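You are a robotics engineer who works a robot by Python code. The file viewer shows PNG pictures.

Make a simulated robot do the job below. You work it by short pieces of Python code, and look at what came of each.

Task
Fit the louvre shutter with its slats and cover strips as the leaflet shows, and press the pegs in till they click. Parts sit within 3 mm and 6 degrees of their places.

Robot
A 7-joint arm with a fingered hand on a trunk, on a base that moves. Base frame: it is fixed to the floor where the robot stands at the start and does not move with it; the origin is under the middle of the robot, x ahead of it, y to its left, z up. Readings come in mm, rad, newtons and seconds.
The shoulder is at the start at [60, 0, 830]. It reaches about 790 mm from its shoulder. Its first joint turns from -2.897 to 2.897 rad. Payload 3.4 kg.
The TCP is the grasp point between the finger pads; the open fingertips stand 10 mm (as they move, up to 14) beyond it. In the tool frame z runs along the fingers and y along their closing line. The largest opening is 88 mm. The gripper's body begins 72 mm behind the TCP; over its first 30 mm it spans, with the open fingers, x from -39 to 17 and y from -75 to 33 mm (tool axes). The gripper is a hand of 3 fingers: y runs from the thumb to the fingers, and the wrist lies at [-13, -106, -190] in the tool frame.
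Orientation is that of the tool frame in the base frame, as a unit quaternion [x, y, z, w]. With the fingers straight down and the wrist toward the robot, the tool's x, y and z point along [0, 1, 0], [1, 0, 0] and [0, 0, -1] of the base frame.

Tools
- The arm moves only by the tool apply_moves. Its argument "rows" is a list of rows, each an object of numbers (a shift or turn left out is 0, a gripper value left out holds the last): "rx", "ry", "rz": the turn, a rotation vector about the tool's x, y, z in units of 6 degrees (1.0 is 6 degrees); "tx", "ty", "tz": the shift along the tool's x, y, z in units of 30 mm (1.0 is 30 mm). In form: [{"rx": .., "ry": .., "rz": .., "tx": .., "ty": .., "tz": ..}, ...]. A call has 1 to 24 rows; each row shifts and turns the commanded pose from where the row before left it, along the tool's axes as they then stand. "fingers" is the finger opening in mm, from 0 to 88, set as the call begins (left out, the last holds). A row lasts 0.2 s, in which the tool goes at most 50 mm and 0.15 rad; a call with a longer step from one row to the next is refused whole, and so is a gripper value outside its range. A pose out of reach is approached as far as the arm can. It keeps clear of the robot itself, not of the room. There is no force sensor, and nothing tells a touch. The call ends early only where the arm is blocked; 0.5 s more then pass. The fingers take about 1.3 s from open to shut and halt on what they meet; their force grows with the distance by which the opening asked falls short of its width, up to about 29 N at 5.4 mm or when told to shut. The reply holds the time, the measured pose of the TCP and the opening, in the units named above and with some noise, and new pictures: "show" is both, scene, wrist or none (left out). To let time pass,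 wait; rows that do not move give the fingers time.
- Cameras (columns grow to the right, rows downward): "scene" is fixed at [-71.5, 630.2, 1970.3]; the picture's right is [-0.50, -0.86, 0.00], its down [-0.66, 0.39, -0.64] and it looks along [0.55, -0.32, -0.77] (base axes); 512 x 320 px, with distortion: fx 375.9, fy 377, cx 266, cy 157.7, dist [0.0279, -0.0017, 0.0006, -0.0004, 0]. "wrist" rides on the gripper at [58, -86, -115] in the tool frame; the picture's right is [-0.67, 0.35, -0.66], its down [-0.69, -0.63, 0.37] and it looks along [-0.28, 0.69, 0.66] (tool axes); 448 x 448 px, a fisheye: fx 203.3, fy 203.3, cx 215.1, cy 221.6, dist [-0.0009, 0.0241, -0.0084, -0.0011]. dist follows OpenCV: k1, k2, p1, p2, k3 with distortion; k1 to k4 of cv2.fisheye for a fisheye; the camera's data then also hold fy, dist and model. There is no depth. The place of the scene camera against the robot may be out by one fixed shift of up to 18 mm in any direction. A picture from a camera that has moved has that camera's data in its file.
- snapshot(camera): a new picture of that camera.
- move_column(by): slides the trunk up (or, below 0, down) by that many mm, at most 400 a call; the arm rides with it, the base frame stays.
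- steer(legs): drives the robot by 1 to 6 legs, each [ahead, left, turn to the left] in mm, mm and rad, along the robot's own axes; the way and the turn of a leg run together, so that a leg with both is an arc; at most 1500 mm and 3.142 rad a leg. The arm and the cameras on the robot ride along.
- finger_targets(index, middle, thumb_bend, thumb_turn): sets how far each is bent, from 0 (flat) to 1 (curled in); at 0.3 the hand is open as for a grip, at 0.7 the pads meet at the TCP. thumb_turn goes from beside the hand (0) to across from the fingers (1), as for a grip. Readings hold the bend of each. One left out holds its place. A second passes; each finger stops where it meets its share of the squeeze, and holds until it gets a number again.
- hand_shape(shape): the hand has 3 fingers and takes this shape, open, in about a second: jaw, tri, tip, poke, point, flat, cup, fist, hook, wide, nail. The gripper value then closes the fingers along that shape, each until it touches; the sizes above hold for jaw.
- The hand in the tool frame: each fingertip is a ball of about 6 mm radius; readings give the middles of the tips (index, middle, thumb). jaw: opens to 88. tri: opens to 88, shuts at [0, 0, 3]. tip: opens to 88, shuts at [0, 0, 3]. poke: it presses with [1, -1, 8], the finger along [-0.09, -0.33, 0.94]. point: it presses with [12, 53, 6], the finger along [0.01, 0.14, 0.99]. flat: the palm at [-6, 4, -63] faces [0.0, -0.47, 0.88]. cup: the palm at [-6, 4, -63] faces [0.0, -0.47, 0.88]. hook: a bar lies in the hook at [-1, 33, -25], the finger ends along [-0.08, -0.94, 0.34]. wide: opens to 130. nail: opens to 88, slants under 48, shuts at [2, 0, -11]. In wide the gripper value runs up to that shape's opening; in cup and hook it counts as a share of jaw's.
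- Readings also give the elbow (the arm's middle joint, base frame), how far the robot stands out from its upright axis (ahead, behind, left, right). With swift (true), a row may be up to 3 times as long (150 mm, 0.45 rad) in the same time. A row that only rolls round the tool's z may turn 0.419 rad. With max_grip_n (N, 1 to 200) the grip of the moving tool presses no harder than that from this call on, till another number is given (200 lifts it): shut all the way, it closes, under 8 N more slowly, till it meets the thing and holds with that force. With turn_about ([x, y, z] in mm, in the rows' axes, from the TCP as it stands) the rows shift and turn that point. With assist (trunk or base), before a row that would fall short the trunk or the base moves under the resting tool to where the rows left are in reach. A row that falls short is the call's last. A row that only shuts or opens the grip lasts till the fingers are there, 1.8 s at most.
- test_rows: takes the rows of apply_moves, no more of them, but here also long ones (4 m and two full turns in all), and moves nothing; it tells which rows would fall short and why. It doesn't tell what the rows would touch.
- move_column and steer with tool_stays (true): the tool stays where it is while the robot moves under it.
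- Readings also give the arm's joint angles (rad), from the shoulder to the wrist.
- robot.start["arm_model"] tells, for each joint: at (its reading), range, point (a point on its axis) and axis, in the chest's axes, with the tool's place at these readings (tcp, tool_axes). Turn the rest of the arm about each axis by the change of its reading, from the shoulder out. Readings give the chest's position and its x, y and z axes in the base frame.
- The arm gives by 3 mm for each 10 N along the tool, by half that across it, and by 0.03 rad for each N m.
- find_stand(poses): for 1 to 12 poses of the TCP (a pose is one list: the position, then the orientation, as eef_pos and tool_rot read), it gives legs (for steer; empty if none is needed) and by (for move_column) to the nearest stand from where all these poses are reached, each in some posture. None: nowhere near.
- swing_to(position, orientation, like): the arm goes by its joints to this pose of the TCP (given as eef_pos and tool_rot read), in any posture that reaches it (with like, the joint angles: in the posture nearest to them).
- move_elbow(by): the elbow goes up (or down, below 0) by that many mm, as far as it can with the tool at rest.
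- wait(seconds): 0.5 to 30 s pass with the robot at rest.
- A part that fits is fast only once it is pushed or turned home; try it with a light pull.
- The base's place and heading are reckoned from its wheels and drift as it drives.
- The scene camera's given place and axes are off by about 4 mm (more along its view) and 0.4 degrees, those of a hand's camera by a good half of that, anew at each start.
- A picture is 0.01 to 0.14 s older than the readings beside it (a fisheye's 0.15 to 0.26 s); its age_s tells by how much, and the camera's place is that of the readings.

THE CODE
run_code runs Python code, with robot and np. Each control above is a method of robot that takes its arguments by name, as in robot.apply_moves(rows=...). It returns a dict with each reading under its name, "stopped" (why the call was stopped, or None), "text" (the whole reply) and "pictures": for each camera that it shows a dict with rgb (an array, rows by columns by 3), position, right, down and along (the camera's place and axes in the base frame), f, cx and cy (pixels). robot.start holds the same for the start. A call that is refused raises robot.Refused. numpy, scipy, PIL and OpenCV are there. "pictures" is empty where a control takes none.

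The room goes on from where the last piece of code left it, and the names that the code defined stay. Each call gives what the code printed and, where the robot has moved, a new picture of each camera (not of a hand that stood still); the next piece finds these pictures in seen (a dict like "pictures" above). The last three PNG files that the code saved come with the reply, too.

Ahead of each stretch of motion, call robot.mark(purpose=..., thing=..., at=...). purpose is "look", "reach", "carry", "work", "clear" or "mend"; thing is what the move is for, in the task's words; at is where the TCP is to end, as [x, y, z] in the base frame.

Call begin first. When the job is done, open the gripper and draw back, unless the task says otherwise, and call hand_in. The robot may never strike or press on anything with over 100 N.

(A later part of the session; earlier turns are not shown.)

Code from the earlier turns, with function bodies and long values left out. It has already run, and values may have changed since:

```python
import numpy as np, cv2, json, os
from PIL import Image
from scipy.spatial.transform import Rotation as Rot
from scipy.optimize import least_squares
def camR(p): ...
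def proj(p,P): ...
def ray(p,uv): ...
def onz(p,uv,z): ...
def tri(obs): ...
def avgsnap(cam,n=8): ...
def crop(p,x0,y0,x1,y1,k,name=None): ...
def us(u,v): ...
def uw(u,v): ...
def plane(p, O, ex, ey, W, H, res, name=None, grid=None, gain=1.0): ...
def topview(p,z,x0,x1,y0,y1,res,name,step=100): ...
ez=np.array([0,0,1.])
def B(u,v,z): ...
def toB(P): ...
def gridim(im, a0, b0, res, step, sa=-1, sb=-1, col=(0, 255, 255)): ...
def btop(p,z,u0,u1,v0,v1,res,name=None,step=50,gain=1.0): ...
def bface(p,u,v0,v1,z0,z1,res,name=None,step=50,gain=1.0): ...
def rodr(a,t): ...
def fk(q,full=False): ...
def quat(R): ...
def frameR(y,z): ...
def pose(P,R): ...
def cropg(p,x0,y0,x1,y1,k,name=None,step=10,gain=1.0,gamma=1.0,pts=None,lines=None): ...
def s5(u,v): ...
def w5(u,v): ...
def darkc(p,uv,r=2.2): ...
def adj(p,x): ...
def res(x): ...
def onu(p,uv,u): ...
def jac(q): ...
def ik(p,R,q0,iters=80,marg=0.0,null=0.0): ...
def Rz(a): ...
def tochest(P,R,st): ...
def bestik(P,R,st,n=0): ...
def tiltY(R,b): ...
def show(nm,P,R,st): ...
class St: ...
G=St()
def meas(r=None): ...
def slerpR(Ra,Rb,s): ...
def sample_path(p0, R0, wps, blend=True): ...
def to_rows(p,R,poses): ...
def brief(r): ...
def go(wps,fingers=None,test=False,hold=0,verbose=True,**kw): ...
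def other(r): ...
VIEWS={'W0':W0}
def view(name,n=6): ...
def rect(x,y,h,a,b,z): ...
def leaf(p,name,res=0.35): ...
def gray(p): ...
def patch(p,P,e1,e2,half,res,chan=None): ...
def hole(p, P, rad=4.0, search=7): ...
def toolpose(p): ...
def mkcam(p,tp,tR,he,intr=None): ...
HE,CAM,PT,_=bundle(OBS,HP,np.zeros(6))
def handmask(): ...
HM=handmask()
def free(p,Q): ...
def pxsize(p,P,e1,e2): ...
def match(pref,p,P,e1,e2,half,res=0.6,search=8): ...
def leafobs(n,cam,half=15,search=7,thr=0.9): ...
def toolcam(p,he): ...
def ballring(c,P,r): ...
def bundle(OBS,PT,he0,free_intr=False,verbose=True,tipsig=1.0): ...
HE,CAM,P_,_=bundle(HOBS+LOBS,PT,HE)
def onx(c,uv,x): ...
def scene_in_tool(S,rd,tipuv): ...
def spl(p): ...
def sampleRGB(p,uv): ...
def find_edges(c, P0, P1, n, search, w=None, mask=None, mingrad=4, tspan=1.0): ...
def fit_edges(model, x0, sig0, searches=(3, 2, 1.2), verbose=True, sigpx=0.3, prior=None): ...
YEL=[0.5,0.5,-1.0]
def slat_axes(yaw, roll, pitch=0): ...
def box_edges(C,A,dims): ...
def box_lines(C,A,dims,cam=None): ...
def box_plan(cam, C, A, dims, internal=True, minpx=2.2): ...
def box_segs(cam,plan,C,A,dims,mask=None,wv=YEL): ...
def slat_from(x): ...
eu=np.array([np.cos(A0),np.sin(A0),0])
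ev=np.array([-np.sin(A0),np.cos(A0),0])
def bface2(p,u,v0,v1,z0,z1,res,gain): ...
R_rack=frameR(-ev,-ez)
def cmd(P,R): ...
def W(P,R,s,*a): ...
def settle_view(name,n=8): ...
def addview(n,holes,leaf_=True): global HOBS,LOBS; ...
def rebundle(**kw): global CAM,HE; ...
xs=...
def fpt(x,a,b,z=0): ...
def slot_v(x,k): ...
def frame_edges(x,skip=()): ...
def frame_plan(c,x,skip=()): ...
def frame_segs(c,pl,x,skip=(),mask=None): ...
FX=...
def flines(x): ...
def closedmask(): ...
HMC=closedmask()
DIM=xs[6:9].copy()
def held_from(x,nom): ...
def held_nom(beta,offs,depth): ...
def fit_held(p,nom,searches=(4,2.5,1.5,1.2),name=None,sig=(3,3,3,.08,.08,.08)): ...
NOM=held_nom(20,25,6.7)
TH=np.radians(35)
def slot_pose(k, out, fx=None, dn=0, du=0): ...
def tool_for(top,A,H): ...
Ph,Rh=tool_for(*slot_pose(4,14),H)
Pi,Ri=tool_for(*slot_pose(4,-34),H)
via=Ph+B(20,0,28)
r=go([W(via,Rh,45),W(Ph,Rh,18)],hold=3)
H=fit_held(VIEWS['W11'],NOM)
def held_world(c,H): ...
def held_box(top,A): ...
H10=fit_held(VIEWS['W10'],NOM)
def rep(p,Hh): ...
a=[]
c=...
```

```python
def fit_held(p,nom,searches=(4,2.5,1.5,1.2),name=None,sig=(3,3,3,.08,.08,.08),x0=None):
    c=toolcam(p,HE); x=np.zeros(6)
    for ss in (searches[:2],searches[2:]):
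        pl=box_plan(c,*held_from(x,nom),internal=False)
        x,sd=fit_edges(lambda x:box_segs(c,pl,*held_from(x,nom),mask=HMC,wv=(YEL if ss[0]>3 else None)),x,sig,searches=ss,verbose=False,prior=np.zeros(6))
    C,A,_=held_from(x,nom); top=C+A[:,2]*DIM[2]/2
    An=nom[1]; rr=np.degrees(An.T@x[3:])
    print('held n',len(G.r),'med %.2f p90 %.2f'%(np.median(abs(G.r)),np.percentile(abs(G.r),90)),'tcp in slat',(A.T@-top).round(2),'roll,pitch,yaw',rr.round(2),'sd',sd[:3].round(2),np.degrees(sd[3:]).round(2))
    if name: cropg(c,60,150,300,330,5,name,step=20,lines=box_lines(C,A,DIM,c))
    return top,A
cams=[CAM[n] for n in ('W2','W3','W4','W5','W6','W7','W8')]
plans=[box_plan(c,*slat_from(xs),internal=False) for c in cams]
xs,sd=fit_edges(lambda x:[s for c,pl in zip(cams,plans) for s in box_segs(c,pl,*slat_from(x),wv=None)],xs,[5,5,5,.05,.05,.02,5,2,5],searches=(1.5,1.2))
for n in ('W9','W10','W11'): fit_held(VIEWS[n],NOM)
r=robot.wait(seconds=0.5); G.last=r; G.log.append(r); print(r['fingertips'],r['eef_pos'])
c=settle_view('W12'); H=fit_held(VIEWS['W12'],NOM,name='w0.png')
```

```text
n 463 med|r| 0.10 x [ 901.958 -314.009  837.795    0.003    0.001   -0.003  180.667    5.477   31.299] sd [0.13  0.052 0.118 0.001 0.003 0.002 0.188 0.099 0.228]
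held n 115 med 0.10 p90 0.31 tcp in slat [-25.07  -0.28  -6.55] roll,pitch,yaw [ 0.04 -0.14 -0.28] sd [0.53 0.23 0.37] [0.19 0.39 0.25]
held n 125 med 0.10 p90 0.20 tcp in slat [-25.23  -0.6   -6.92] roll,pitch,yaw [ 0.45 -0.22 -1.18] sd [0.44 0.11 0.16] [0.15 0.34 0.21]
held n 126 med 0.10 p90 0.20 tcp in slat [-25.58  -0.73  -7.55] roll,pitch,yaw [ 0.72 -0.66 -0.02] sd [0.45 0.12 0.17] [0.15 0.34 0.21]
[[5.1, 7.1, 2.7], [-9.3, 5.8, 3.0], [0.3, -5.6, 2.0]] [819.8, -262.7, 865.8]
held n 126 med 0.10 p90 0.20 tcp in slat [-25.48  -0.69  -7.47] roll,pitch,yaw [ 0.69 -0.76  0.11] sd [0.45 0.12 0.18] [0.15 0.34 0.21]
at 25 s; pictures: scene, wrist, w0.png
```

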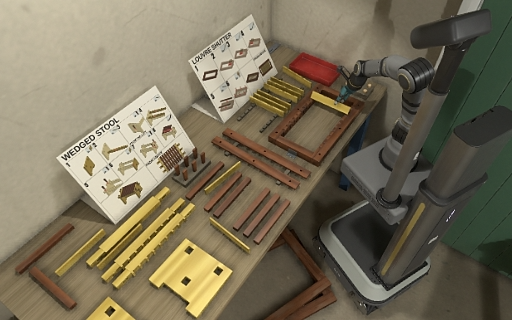

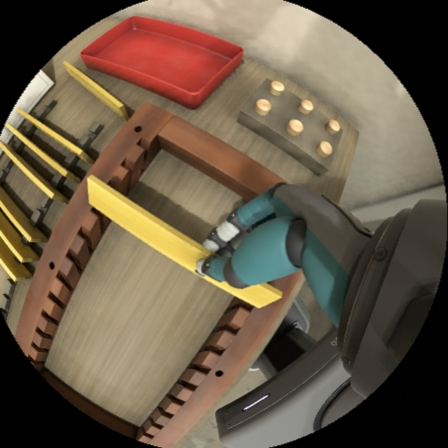

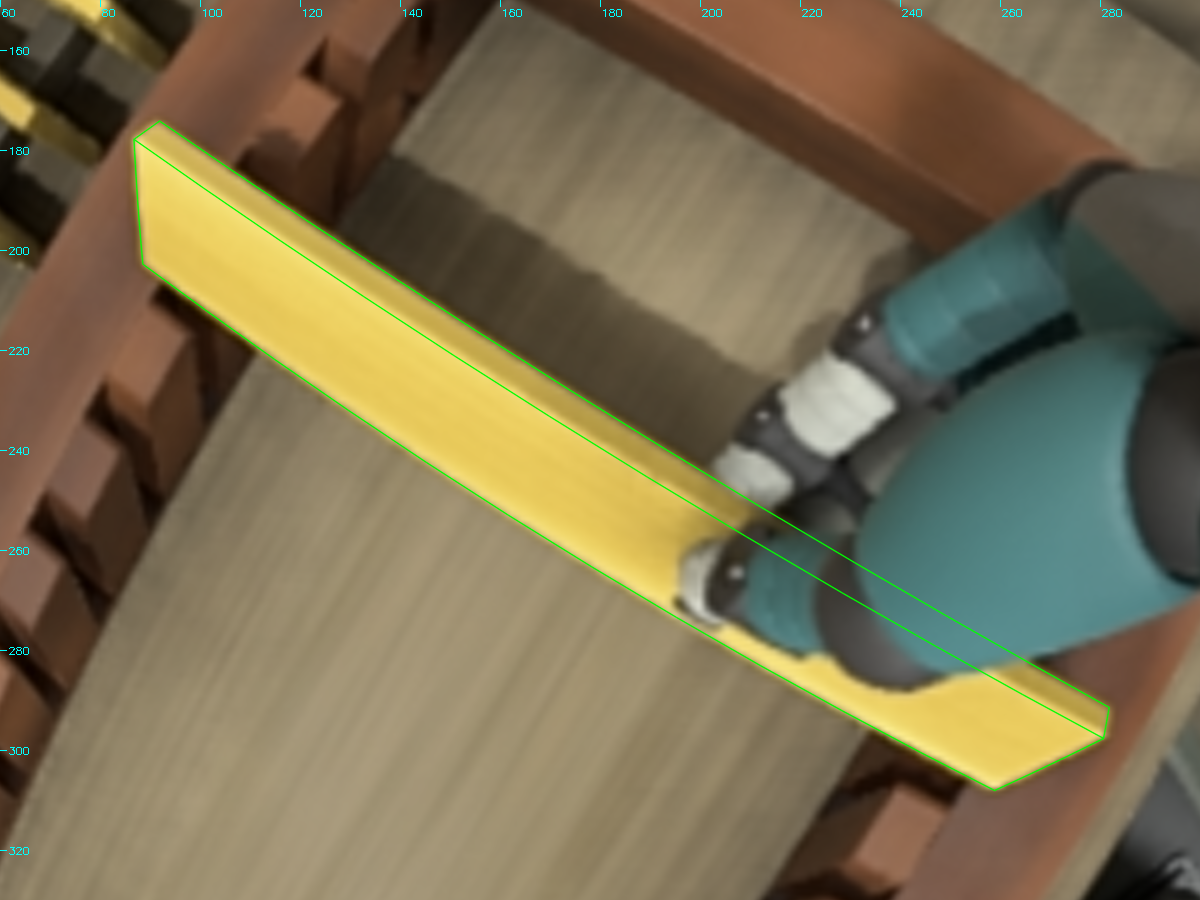

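```python
addview('W12',['FR','FM','NM'],False); rebundle()
def poly_mask(c,pts3,grow=3):
    m=np.zeros((448,448),np.uint8)
    for P0,P1 in pts3:
        Q=proj(c,np.linspace(P0,P1,16)); 
    return m
def box_mask(c,C,A,dims,grow=3):
    m=np.zeros((448,448),np.uint8); h=np.array(dims)/2; t=np.linspace(-h[0],h[0],13)
    for a,b in zip(t[:-1],t[1:]):
        Q=np.array([C+A@np.array([x,y*h[1],z*h[2]]) for x in(a,b) for y in(-1,1) for z in(-1,1)])
        uv=proj(c,Q); cv2.fillConvexPoly(m,cv2.convexHull(np.round(uv).astype(np.int32)),1)
    return cv2.dilate(m,np.ones((2*grow+1,2*grow+1),np.uint8))
FILLED=set()
def refit_frame(names):
    global FX
    cams=[CAM[n] for n in names]; pls=[frame_plan(c,FX) for c in cams]; ms=[VIEWS[n].get('mask',HM) for n in names]
    FX,sd=fit_edges(lambda x:[s for c,pl,m in zip(cams,pls,ms) for s in frame_segs(c,pl,x,mask=m)],FX,[3,3,3,.02,3,3,3,3,3,1,3,2],searches=(1.6,1.2))
VIEWS['W12']['mask']=HMC|box_mask(toolcam(VIEWS['W12'],HE),*held_box(*H))
refit_frame(['W2','W3','W4','W6','W8','W12'])
def localize(name,holes=(),mask=None,searches=(2.5,1.5,1.2),sig=(1.5,.006),start=None,extra=None,use_frame=True,verbose=True):
    p=VIEWS[name]; mask=p.get('mask',HM) if mask is None else mask
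    tp0,tR0=start if start is not None else (p['tp'],p['tR'])
    def cam(x):
        tp=tp0+x[:3]; tR=Rot.from_rotvec(x[3:6]).as_matrix()@tR0; c=mkcam(p,tp,tR,HE); c['tp2']=tp; c['tR2']=tR; return c
    x=np.zeros(6); sg=np.array([sig[0]]*3+[sig[1]]*3); E=frame_edges(FX,FILLED) if use_frame else []
    def holeobs(c,se):
        out=[]
        for k in holes:
            ring=[PT[k]+9*(i*eu+j*ev) for i in(-1,0,1) for j in(-1,0,1)]; uv=np.round(proj(c,ring)).astype(int)
            if (uv<0).any() or (uv>447).any() or mask[uv[:,1],uv[:,0]].any(): continue
            u_,P,r_,top_=hole(c,PT[k],search=se)
            if 3.5<r_<4.9 and top_>0.3: out.append((k,u_))
        return out
    ho=holeobs(cam(x),7)
    if len(ho):
        x=least_squares(lambda x:np.r_[((proj(cam(x),[PT[k] for k,_ in ho])-[u for _,u in ho])/0.2).ravel(),x/sg],x,x_scale=sg).x
    for se in searches:
        c=cam(x); ho=holeobs(c,3); segs=[(c,E[i][0],E[i][1],n,None) for i,n in frame_plan(c,FX,FILLED)] if use_frame else []
        if extra is not None: segs+=[(c,*s) for s in extra]
        Q=[];U=[];N=[]
        for s in segs:
            for f in find_edges(*s[:4],se,s[4],mask): Q.append(s[1]+f[0]*(s[2]-s[1])); U.append(f[1]); N.append(f[2])
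        Q,U,N=np.array(Q).reshape(-1,3),np.array(U).reshape(-1,2),np.array(N).reshape(-1,2)
        def res(x):
            c=cam(x); r=[((proj(c,Q)-U)*N).sum(1)/0.35] if len(Q) else []
            if ho: r.append(((proj(c,[PT[k] for k,_ in ho])-[u for _,u in ho])/0.12).ravel())
            return np.concatenate(r+[x/sg])
        s=least_squares(res,x,x_scale=sg,loss='cauchy',f_scale=1.5); x=s.x
    c=cam(x); CAM[name]=c; r=res(x); sd=np.sqrt(np.diag(np.linalg.inv(s.jac.T@s.jac)))
    if verbose: print('loc',name,'n',len(Q),'med %.2f'%(np.median(abs(r[:len(Q)]))*.35 if len(Q) else 0),'holes',[k for k,_ in ho],(r[len(Q):-6]*.12).round(2),'d',toB(c['tp2']-p['tp']).round(2),(toB(Rot.from_matrix(c['tR2']@p['tR'].T).as_rotvec())*1e3).round(1),'sd',sd[:3].round(2))
    return c
FH=['NL','NM','NR','FL','FM','FR']
def slat_err(c,H,k):
    top,A=held_world(c,H); t0,A0_=slot_pose(k,0); m=t0-A0_[:,2]*DIM[2]
    bot=top-A[:,2]*DIM[2]; o={}
    for nm,s in(('near',-1),('far',1)):
        o[nm]=(A0_.T@(bot+s*A[:,0]*DIM[0]/2-m))-[s*DIM[0]/2,0,0]
    rr=np.degrees(A0_.T@Rot.from_matrix(A@A0_.T).as_rotvec())
    print('lower edge (du,dn,out): near',o['near'].round(2),'far',o['far'].round(2),'roll,pitch,yaw',rr.round(2)); return o,rr
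print('bundle:',toB(CAM['W12']['tp2'])); H=fit_held(VIEWS['W12'],NOM); slat_err(CAM['W12'],H,4)
c=localize('W12',FH); slat_err(c,H,4)
cropg(c,0,100,320,448,3.5,'w0.png',step=20,lines=flines(FX)+[(l,(0,0,255)) for l in box_lines(*held_box(*held_world(c,H)),c)],pts=[PT[k] for k in FH]);
```

```text
FR [-0.7 -2.   0. ] 4.06 0.73
FM [-1.1 -1.8  0. ] 3.98 0.8
NM [-1.3 -1.4  0. ] 4.07 0.9
cost 44.1 n 313 he [ 0.84 -0.21  1.58] [1.3 0.6 1.8] sd [0.47 0.64 0.78] [1.4 1.5 1.5] intr [-0.  0. -0.] [0. 0. 0.]
W0 32 rms 0.06 [-0.05 -0.04  0.18] [-1.  -1.5  0. ]
W1 6 rms 0.05 [ 1.36  0.83 -0.58] [ 0.7 -1.5  0.6]
W10 3 rms 0.09 [-0.6  -0.33 -0.38] [-0.6  0.2  0.1]
W12 3 rms 0.04 [0.17 0.1  0.01] [ 0.  -0.4  0.3]
W2 30 rms 0.05 [ 0.11 -0.05 -1.42] [ 1.3  3.1 -0.4]
W3 31 rms 0.05 [-2.16 -0.53  1.74] [-0.7 -3.9 -2.3]
W4 26 rms 0.08 [-1.8  -2.04  0.51] [-1.7  3.1  9.3]
W5 18 rms 0.04 [ 0.48 -2.43 -0.01] [-0.9  1.7  7.1]
W6 18 rms 0.06 [ 0.32  0.69 -0.3 ] [ 0.4 -1.  -1. ]
W7 12 rms 0.03 [ 1.26 -0.02  2.08] [-1.3  1.2 -0.1]
W8 11 rms 0.13 [ 0.38 -0.39  0.35] [0.8 0.  0.4]
W9 10 rms 0.04 [-0.12  0.21  0.04] [ 0.7  0.4 -0.3]
groups ['s0', 's2'] [ 4.1119 -7.2981 -0.0039  6.7339  0.0976 -0.0047]
NL [ 565.  -308.9  835.6] NM [ 564.8 -478.7  835.6] NR [ 564.5 -648.9  835.6] FL [ 769.2 -308.6  835.6] FM [ 769.1 -478.6  835.6] FR [ 769.2 -648.9  835.6] 
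n 791 med|r| 0.15 x [ 666.963 -478.828  835.251    0.001   80.267   92.152  120.334  175.196  205.087   26.972  -10.711    9.765] sd [0.027 0.044 0.048 0.    0.042 0.071 0.042 0.065 0.059 0.019 0.074 0.119]
bundle: [ 639.13077982 -576.86019222  865.78339862]
held n 126 med 0.10 p90 0.20 tcp in slat [-25.44  -0.64  -7.23] roll,pitch,yaw [ 0.65 -0.77  0.1 ] sd [0.45 0.12 0.18] [0.15 0.34 0.21]
lower edge (du,dn,out): near [-2.11  0.78 12.09] far [-2.17  4.45 14.67] roll,pitch,yaw [ 0.55 -0.81  1.17]
loc W12 n 230 med 0.19 holes ['NM', 'FM', 'FR'] [ 0.12 -0.18 -0.06 -0.1   0.06 -0.04] d [0.05 0.4  0.06] [-1.8 -0.9 -0.3] sd [0.13 0.08 0.09]
lower edge (du,dn,out): near [-2.21  1.02 11.91] far [-2.26  4.67 14.62] roll,pitch,yaw [ 0.45 -0.86  1.16]
at 25 s; pictures: w0.png
```

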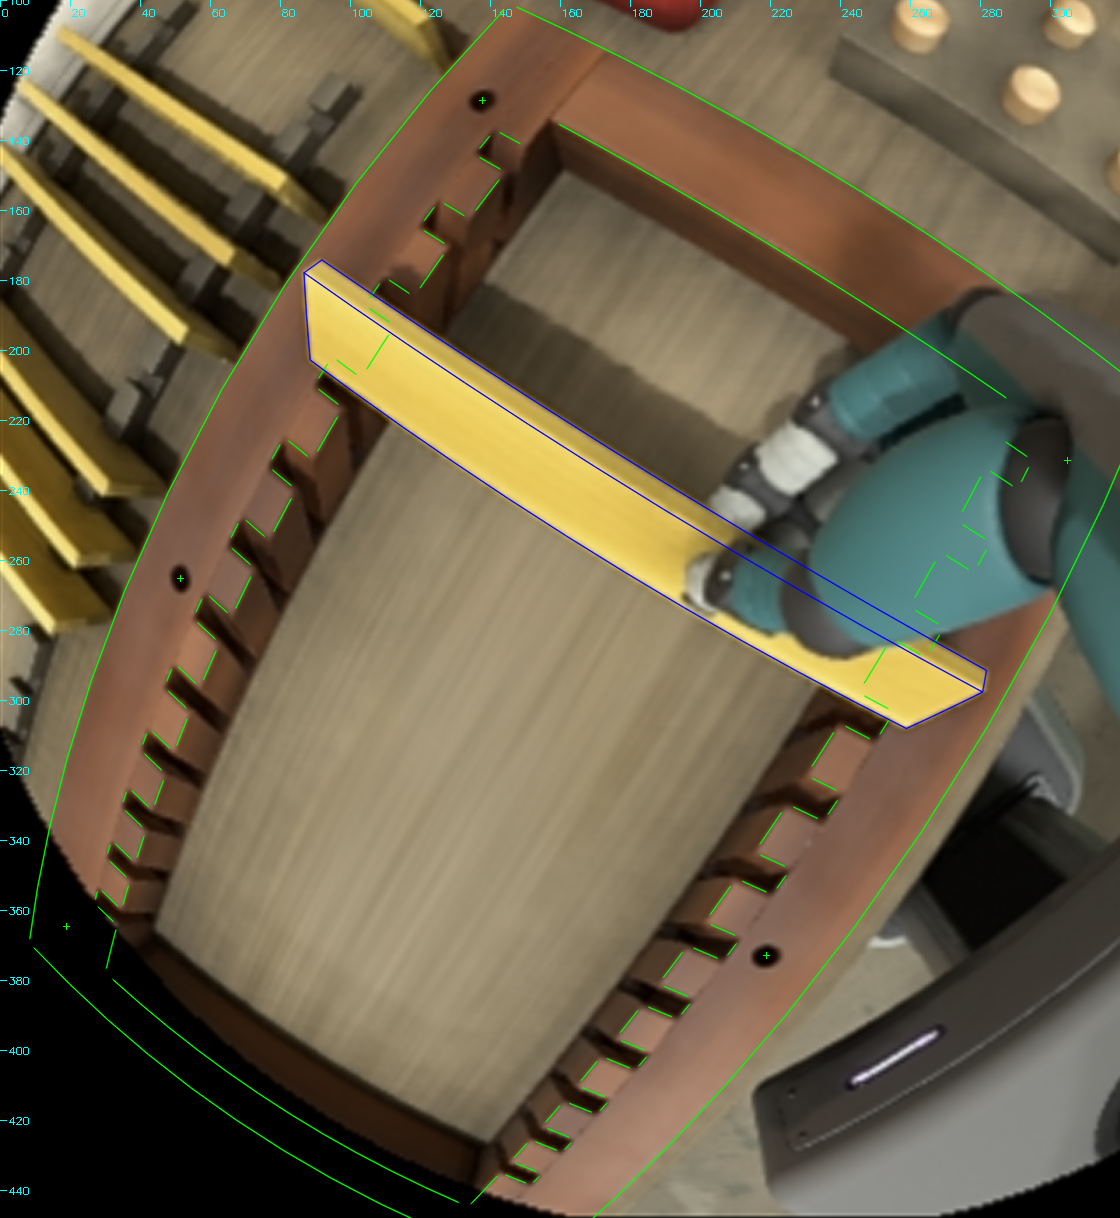

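```python
cams=[CAM[n] for n in ('W2','W3','W4','W5','W6','W7','W8')]
xs[2]-=1
plans=[box_plan(c,*slat_from(xs),internal=False) for c in cams]
xs,sd=fit_edges(lambda x:[s for c,pl in zip(cams,plans) for s in box_segs(c,pl,*slat_from(x),wv=None)],xs,[5,5,5,.05,.05,.02,5,2,5],searches=(2,1.5,1.2))
DIM=np.array([xs[6],5.8,31.0]); 
H=fit_held(VIEWS['W12'],NOM); c=localize('W12',FH); slat_err(c,H,4)
def set_off(c):
    G.off=c['tp2']-G.cp; G.offR=c['tR2']@G.cR.T
set_off(c)
r=go([W(*tool_for(*slot_pose(4,5.5),H),6)],hold=3); print(r['fingertips'])
def look_held(name,k,nom,pic=True):
    c=settle_view(name); H=fit_held(VIEWS[name],nom)
    VIEWS[name]['mask']=HMC|box_mask(toolcam(VIEWS[name],HE),*held_box(*H))
    c=localize(name,FH); e=slat_err(c,H,k)
    if pic:
        L=flines(FX)+[(l,(0,0,255)) for l in box_lines(*held_box(*held_world(c,H)),c)]
        a=np.hstack([cropg(c,70,160,140,240,8,lines=L),cropg(c,220,260,290,340,8,lines=L)]); b=np.hstack([cropg(c,70,160,140,240,8),cropg(c,220,260,290,340,8)])
        Image.fromarray(np.vstack([a,b])).save('d.png')
    return c,H,e
c,H,e=look_held('W13',4,NOM)
```

```text
n 464 med|r| 0.10 x [ 902.227 -314.377  836.997    0.002    0.001   -0.003  181.386    5.515   31.373] sd [0.138 0.053 0.132 0.001 0.003 0.002 0.22  0.112 0.255]
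held n 126 med 0.09 p90 0.20 tcp in slat [-25.44  -0.29  -6.86] roll,pitch,yaw [ 0.61 -0.79  0.11] sd [0.44 0.11 0.17] [0.15 0.34 0.21]
loc W12 n 230 med 0.19 holes ['NM', 'FM', 'FR'] [ 0.12 -0.18 -0.06 -0.1   0.06 -0.04] d [0.05 0.4  0.06] [-1.8 -0.9 -0.3] sd [0.13 0.08 0.09]
lower edge (du,dn,out): near [-2.18  0.65 11.15] far [-2.24  4.34 13.92] roll,pitch,yaw [ 0.41 -0.87  1.17]
t=25.6 pos=[ 822.1 -258.6  859.8] B=[ 642.4 -574.5  859.8] w=0.6 q=[1.475, -0.223, 1.44, 2.304, 0.471, 0.641, 0.981] elbow=[501.9, -249.0, 1234.9] stop=None err [-0.4  1.2  1.5] [ 0.007 -0.004 -0.006]
[[5.1, 7.1, 2.7], [-9.3, 5.8, 3.0], [0.3, -5.6, 2.0]]
held n 126 med 0.10 p90 0.20 tcp in slat [-25.56  -0.36  -6.95] roll,pitch,yaw [ 0.64 -0.68  0.11] sd [0.44 0.11 0.16] [0.15 0.34 0.21]
loc W13 n 227 med 0.11 holes ['NM', 'FM', 'FR'] [ 0.19 -0.07 -0.04 -0.17  0.03  0.01] d [-1.    0.49  0.42] [-1.5 -0.   0.6] sd [0.12 0.08 0.08]
lower edge (du,dn,out): near [0.6  0.06 5.8 ] far [0.6  0.49 6.14] roll,pitch,yaw [ 0.17 -0.11  0.14]
at 26 s; pictures: scene, wrist, d.png
```

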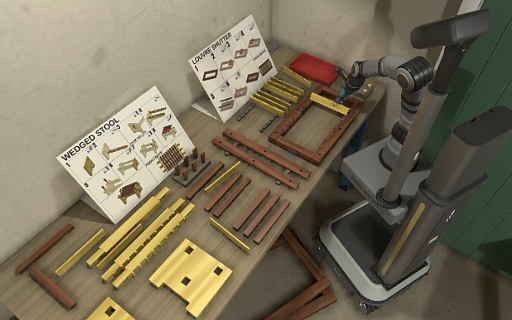

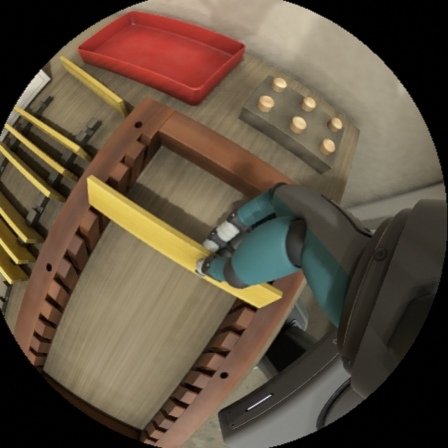

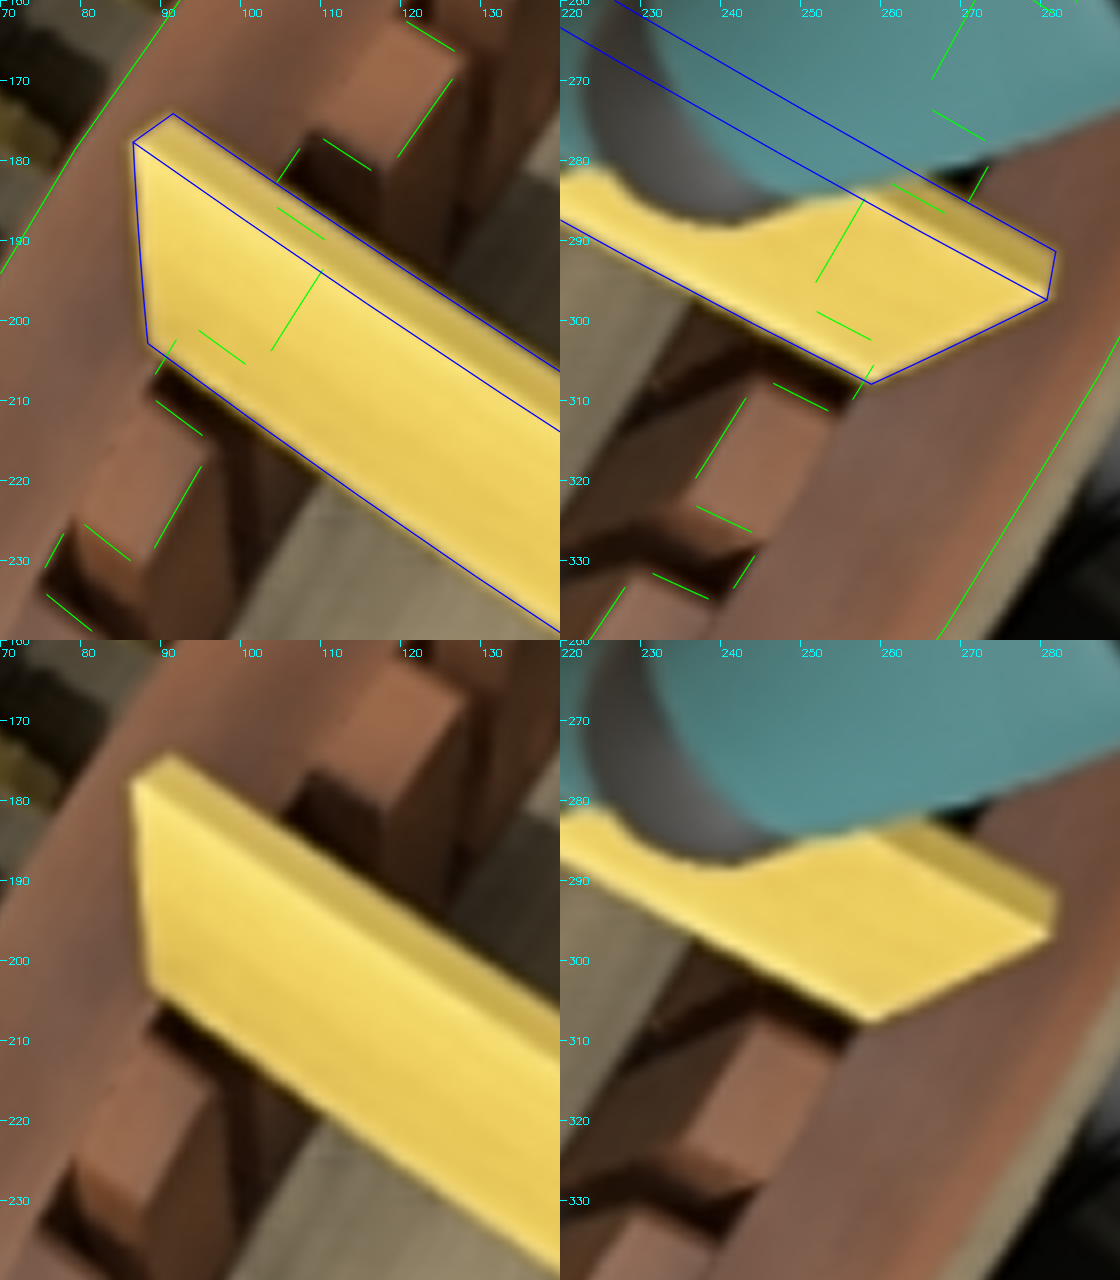

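```python
set_off(c)
robot.mark(purpose='carry',thing='slat',at=tool_for(*slot_pose(4,-32),H)[0].tolist())
r=go([W(*tool_for(*slot_pose(4,3,dn=-0.2),H),3),W(*tool_for(*slot_pose(4,-8,dn=-0.2),H),4)],hold=3); print(r['fingertips'])
c,H,e=look_held('W14',4,NOM)
```

```text
t=27.1 pos=[ 817.9 -252.6  848.3] B=[ 641.  -567.3  848.3] w=0.6 q=[1.531, -0.225, 1.529, 2.327, 0.471, 0.6, 1.004] elbow=[504.8, -248.9, 1233.8] stop=None err [-1.2  0.7  1.6] [ 0.005  0.001 -0.004]
[[5.1, 7.1, 2.7], [-9.3, 5.8, 3.0], [-0.9, -7.4, 1.8]]
held n 124 med 0.08 p90 0.19 tcp in slat [-25.83  -0.49  -7.05] roll,pitch,yaw [1.52 0.03 0.24] sd [0.45 0.11 0.16] [0.15 0.35 0.22]
loc W14 n 229 med 0.11 holes ['NM', 'FM', 'FR'] [ 0.15 -0.04 -0.09 -0.14  0.13  0.01] d [0.55 0.7  0.07] [-1.1 -0.3  0.4] sd [0.11 0.08 0.07]
lower edge (du,dn,out): near [ 0.23 -0.09 -6.32] far [ 0.21  0.08 -9.28] roll,pitch,yaw [0.78 0.94 0.05]
at 27 s; pictures: scene, wrist, d.png
```

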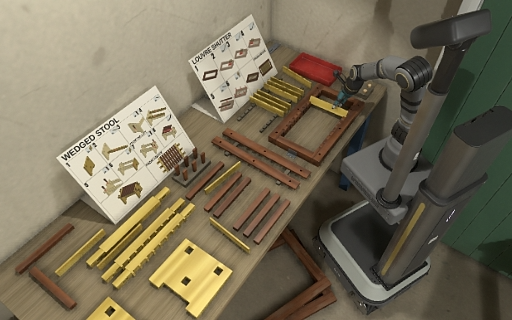

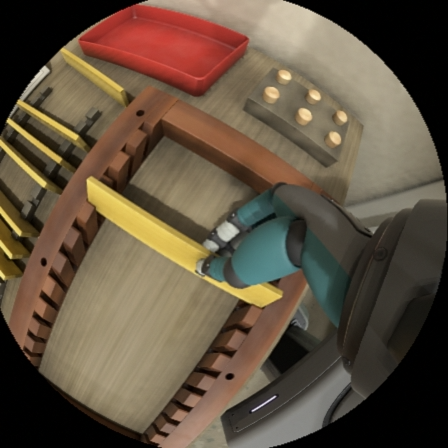

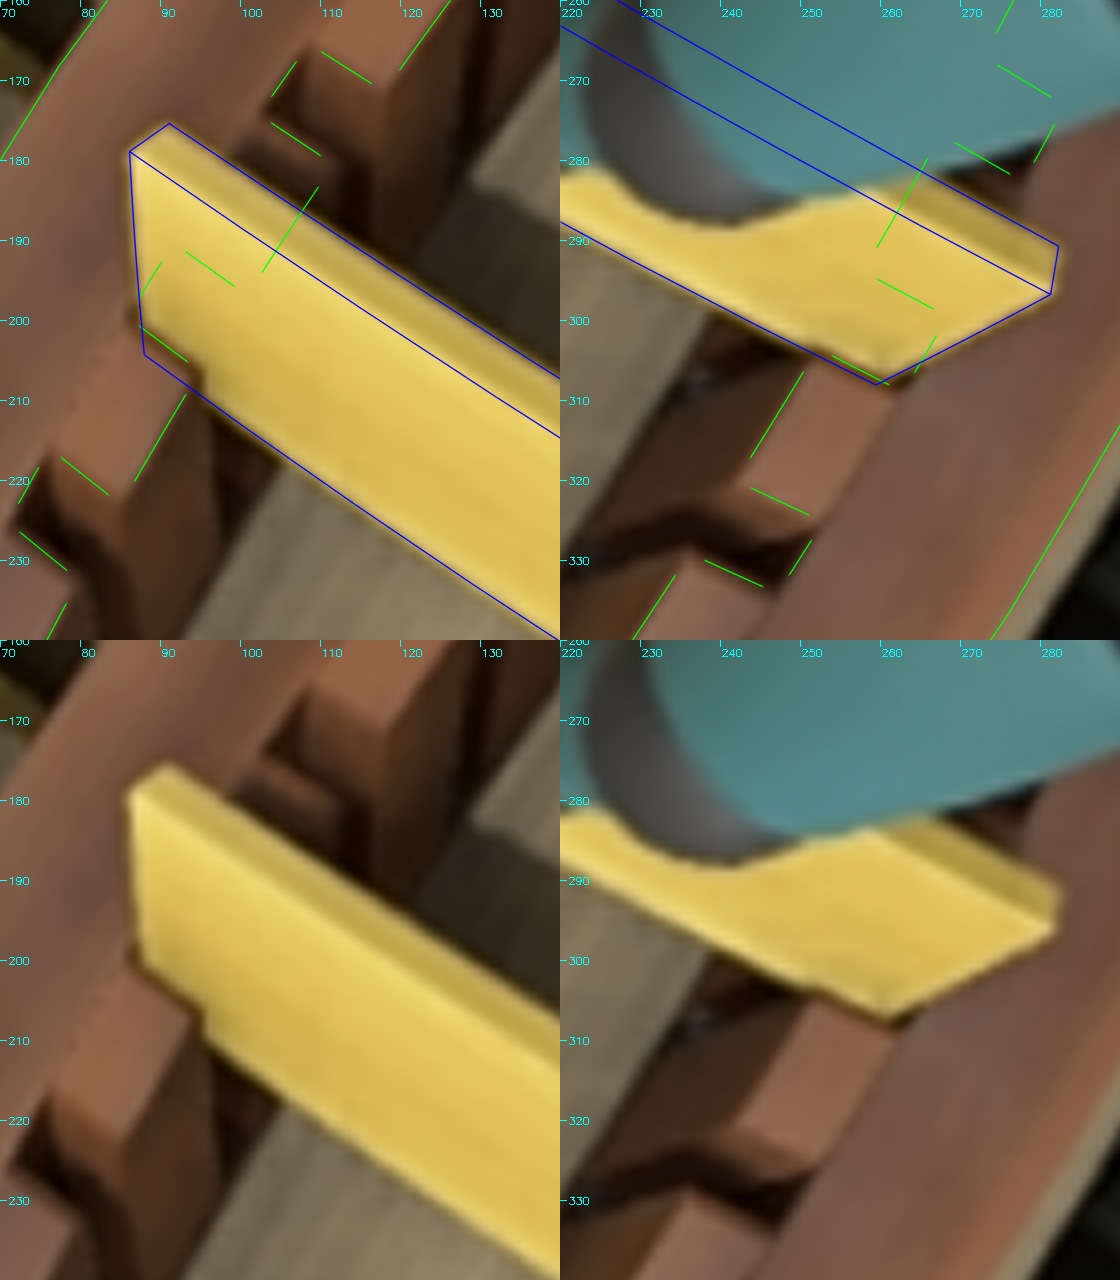

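```python
set_off(c)
Pi,Ri=tool_for(*slot_pose(4,-30.5,dn=-0.2),H)
r=go([W(Pi,Ri,6)],hold=3); print(r['fingertips'])
c,H2,e=look_held('W15',4,NOM)
```

```text
t=28.6 pos=[ 813.3 -241.6  830.5] B=[ 641.3 -555.4  830.5] w=0.6 q=[1.58, -0.237, 1.635, 2.375, 0.511, 0.511, 1.019] elbow=[510.0, -245.0, 1231.2] stop=None err [-0.3 -0.8  2.6] [ 0.004  0.001 -0.005]
[[5.1, 4.3, 2.1], [-9.3, 5.8, 3.0], [-1.4, -6.9, 3.1]]
held n 115 med 0.09 p90 0.21 tcp in slat [-24.85  -1.11  -7.62] roll,pitch,yaw [ 1.78 -4.63  0.6 ] sd [0.53 0.15 0.24] [0.15 0.43 0.28]
loc W15 n 238 med 0.12 holes ['NM', 'FM', 'FR'] [ 0.14 -0.03 -0.1  -0.04 -0.01 -0.06] d [-0.53  0.31 -0.24] [-1.6  0.1  0.4] sd [0.07 0.06 0.05]
lower edge (du,dn,out): near [  0.87  -0.55 -33.37] far [  0.28   0.48 -18.73] roll,pitch,yaw [ 0.16 -4.63  0.33]
at 29 s; pictures: scene, wrist, d.png
```

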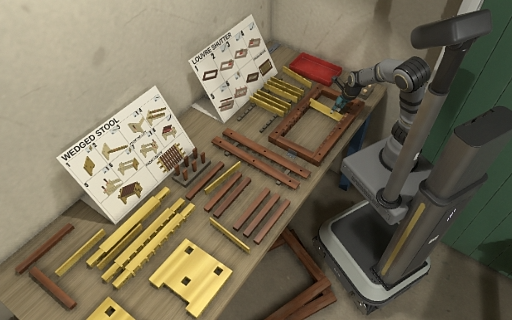

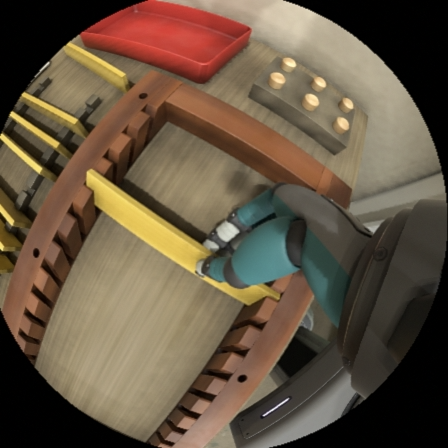

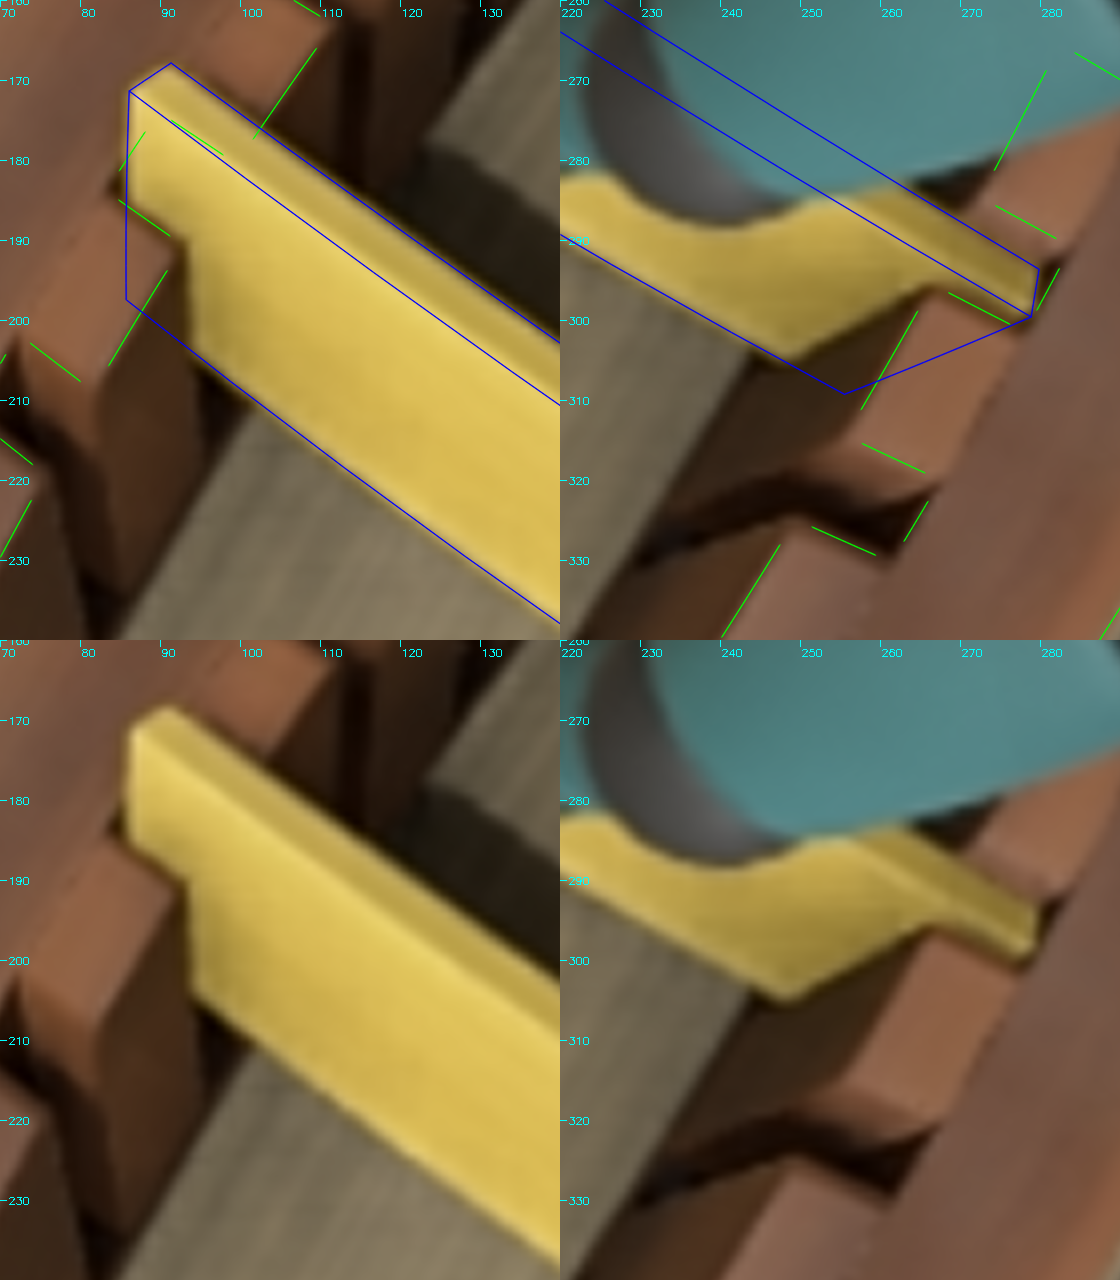

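```python
def slot_lines(s,k,w=8.2,th=TH,L=34):
    m=fpt(FX,s*FX[4],slot_v(FX,k)); A=slat_axes(FX[3],th); out=[]
    for t in(-1,1):
        o=m+t*w/2*A[:,1]; o=o-A[:,2]*(o[2]-FX[2])/A[2,2]; out.append([o,o-A[:,2]*(L+t*w/2*np.tan(th))])
    return out
def face_view(c,s,v0,v1,res,gain,lines=True):
    u=FX[0]+s*FX[4]; im=plane(c,B(u,v1,842),-ev,-ez,v1-v0,44,res,gain=gain)
    if lines:
        for k in range(1,13):
            for a,b in slot_lines(s,k):
                a,b=toB(a),toB(b); cv2.line(im,(int((v1-a[1])/res),int((842-a[2])/res)),(int((v1-b[1])/res),int((842-b[2])/res)),(0,255,0),1)
    return im
a=[face_view(CAM['W15'],1,-580,-420,0.11,2.2),face_view(CAM['W15'],-1,-580,-420,0.11,2.2),face_view(CAM['W13'],-1,-580,-420,0.11,2.2)]
Image.fromarray(np.vstack(a)).save('t1.png')
a=[face_view(CAM['W15'],1,-580,-420,0.11,2.2,0),face_view(CAM['W15'],-1,-580,-420,0.11,2.2,0),face_view(CAM['W15'],1,-680,-520,0.11,2.2,0)]
Image.fromarray(np.vstack(a)).save('t2.png')
cropg(CAM['W15'],10,90,310,440,4,'w0.png',gamma=0.7);
```

```text
at 29 s; pictures: t1.png, t2.png, w0.png
```

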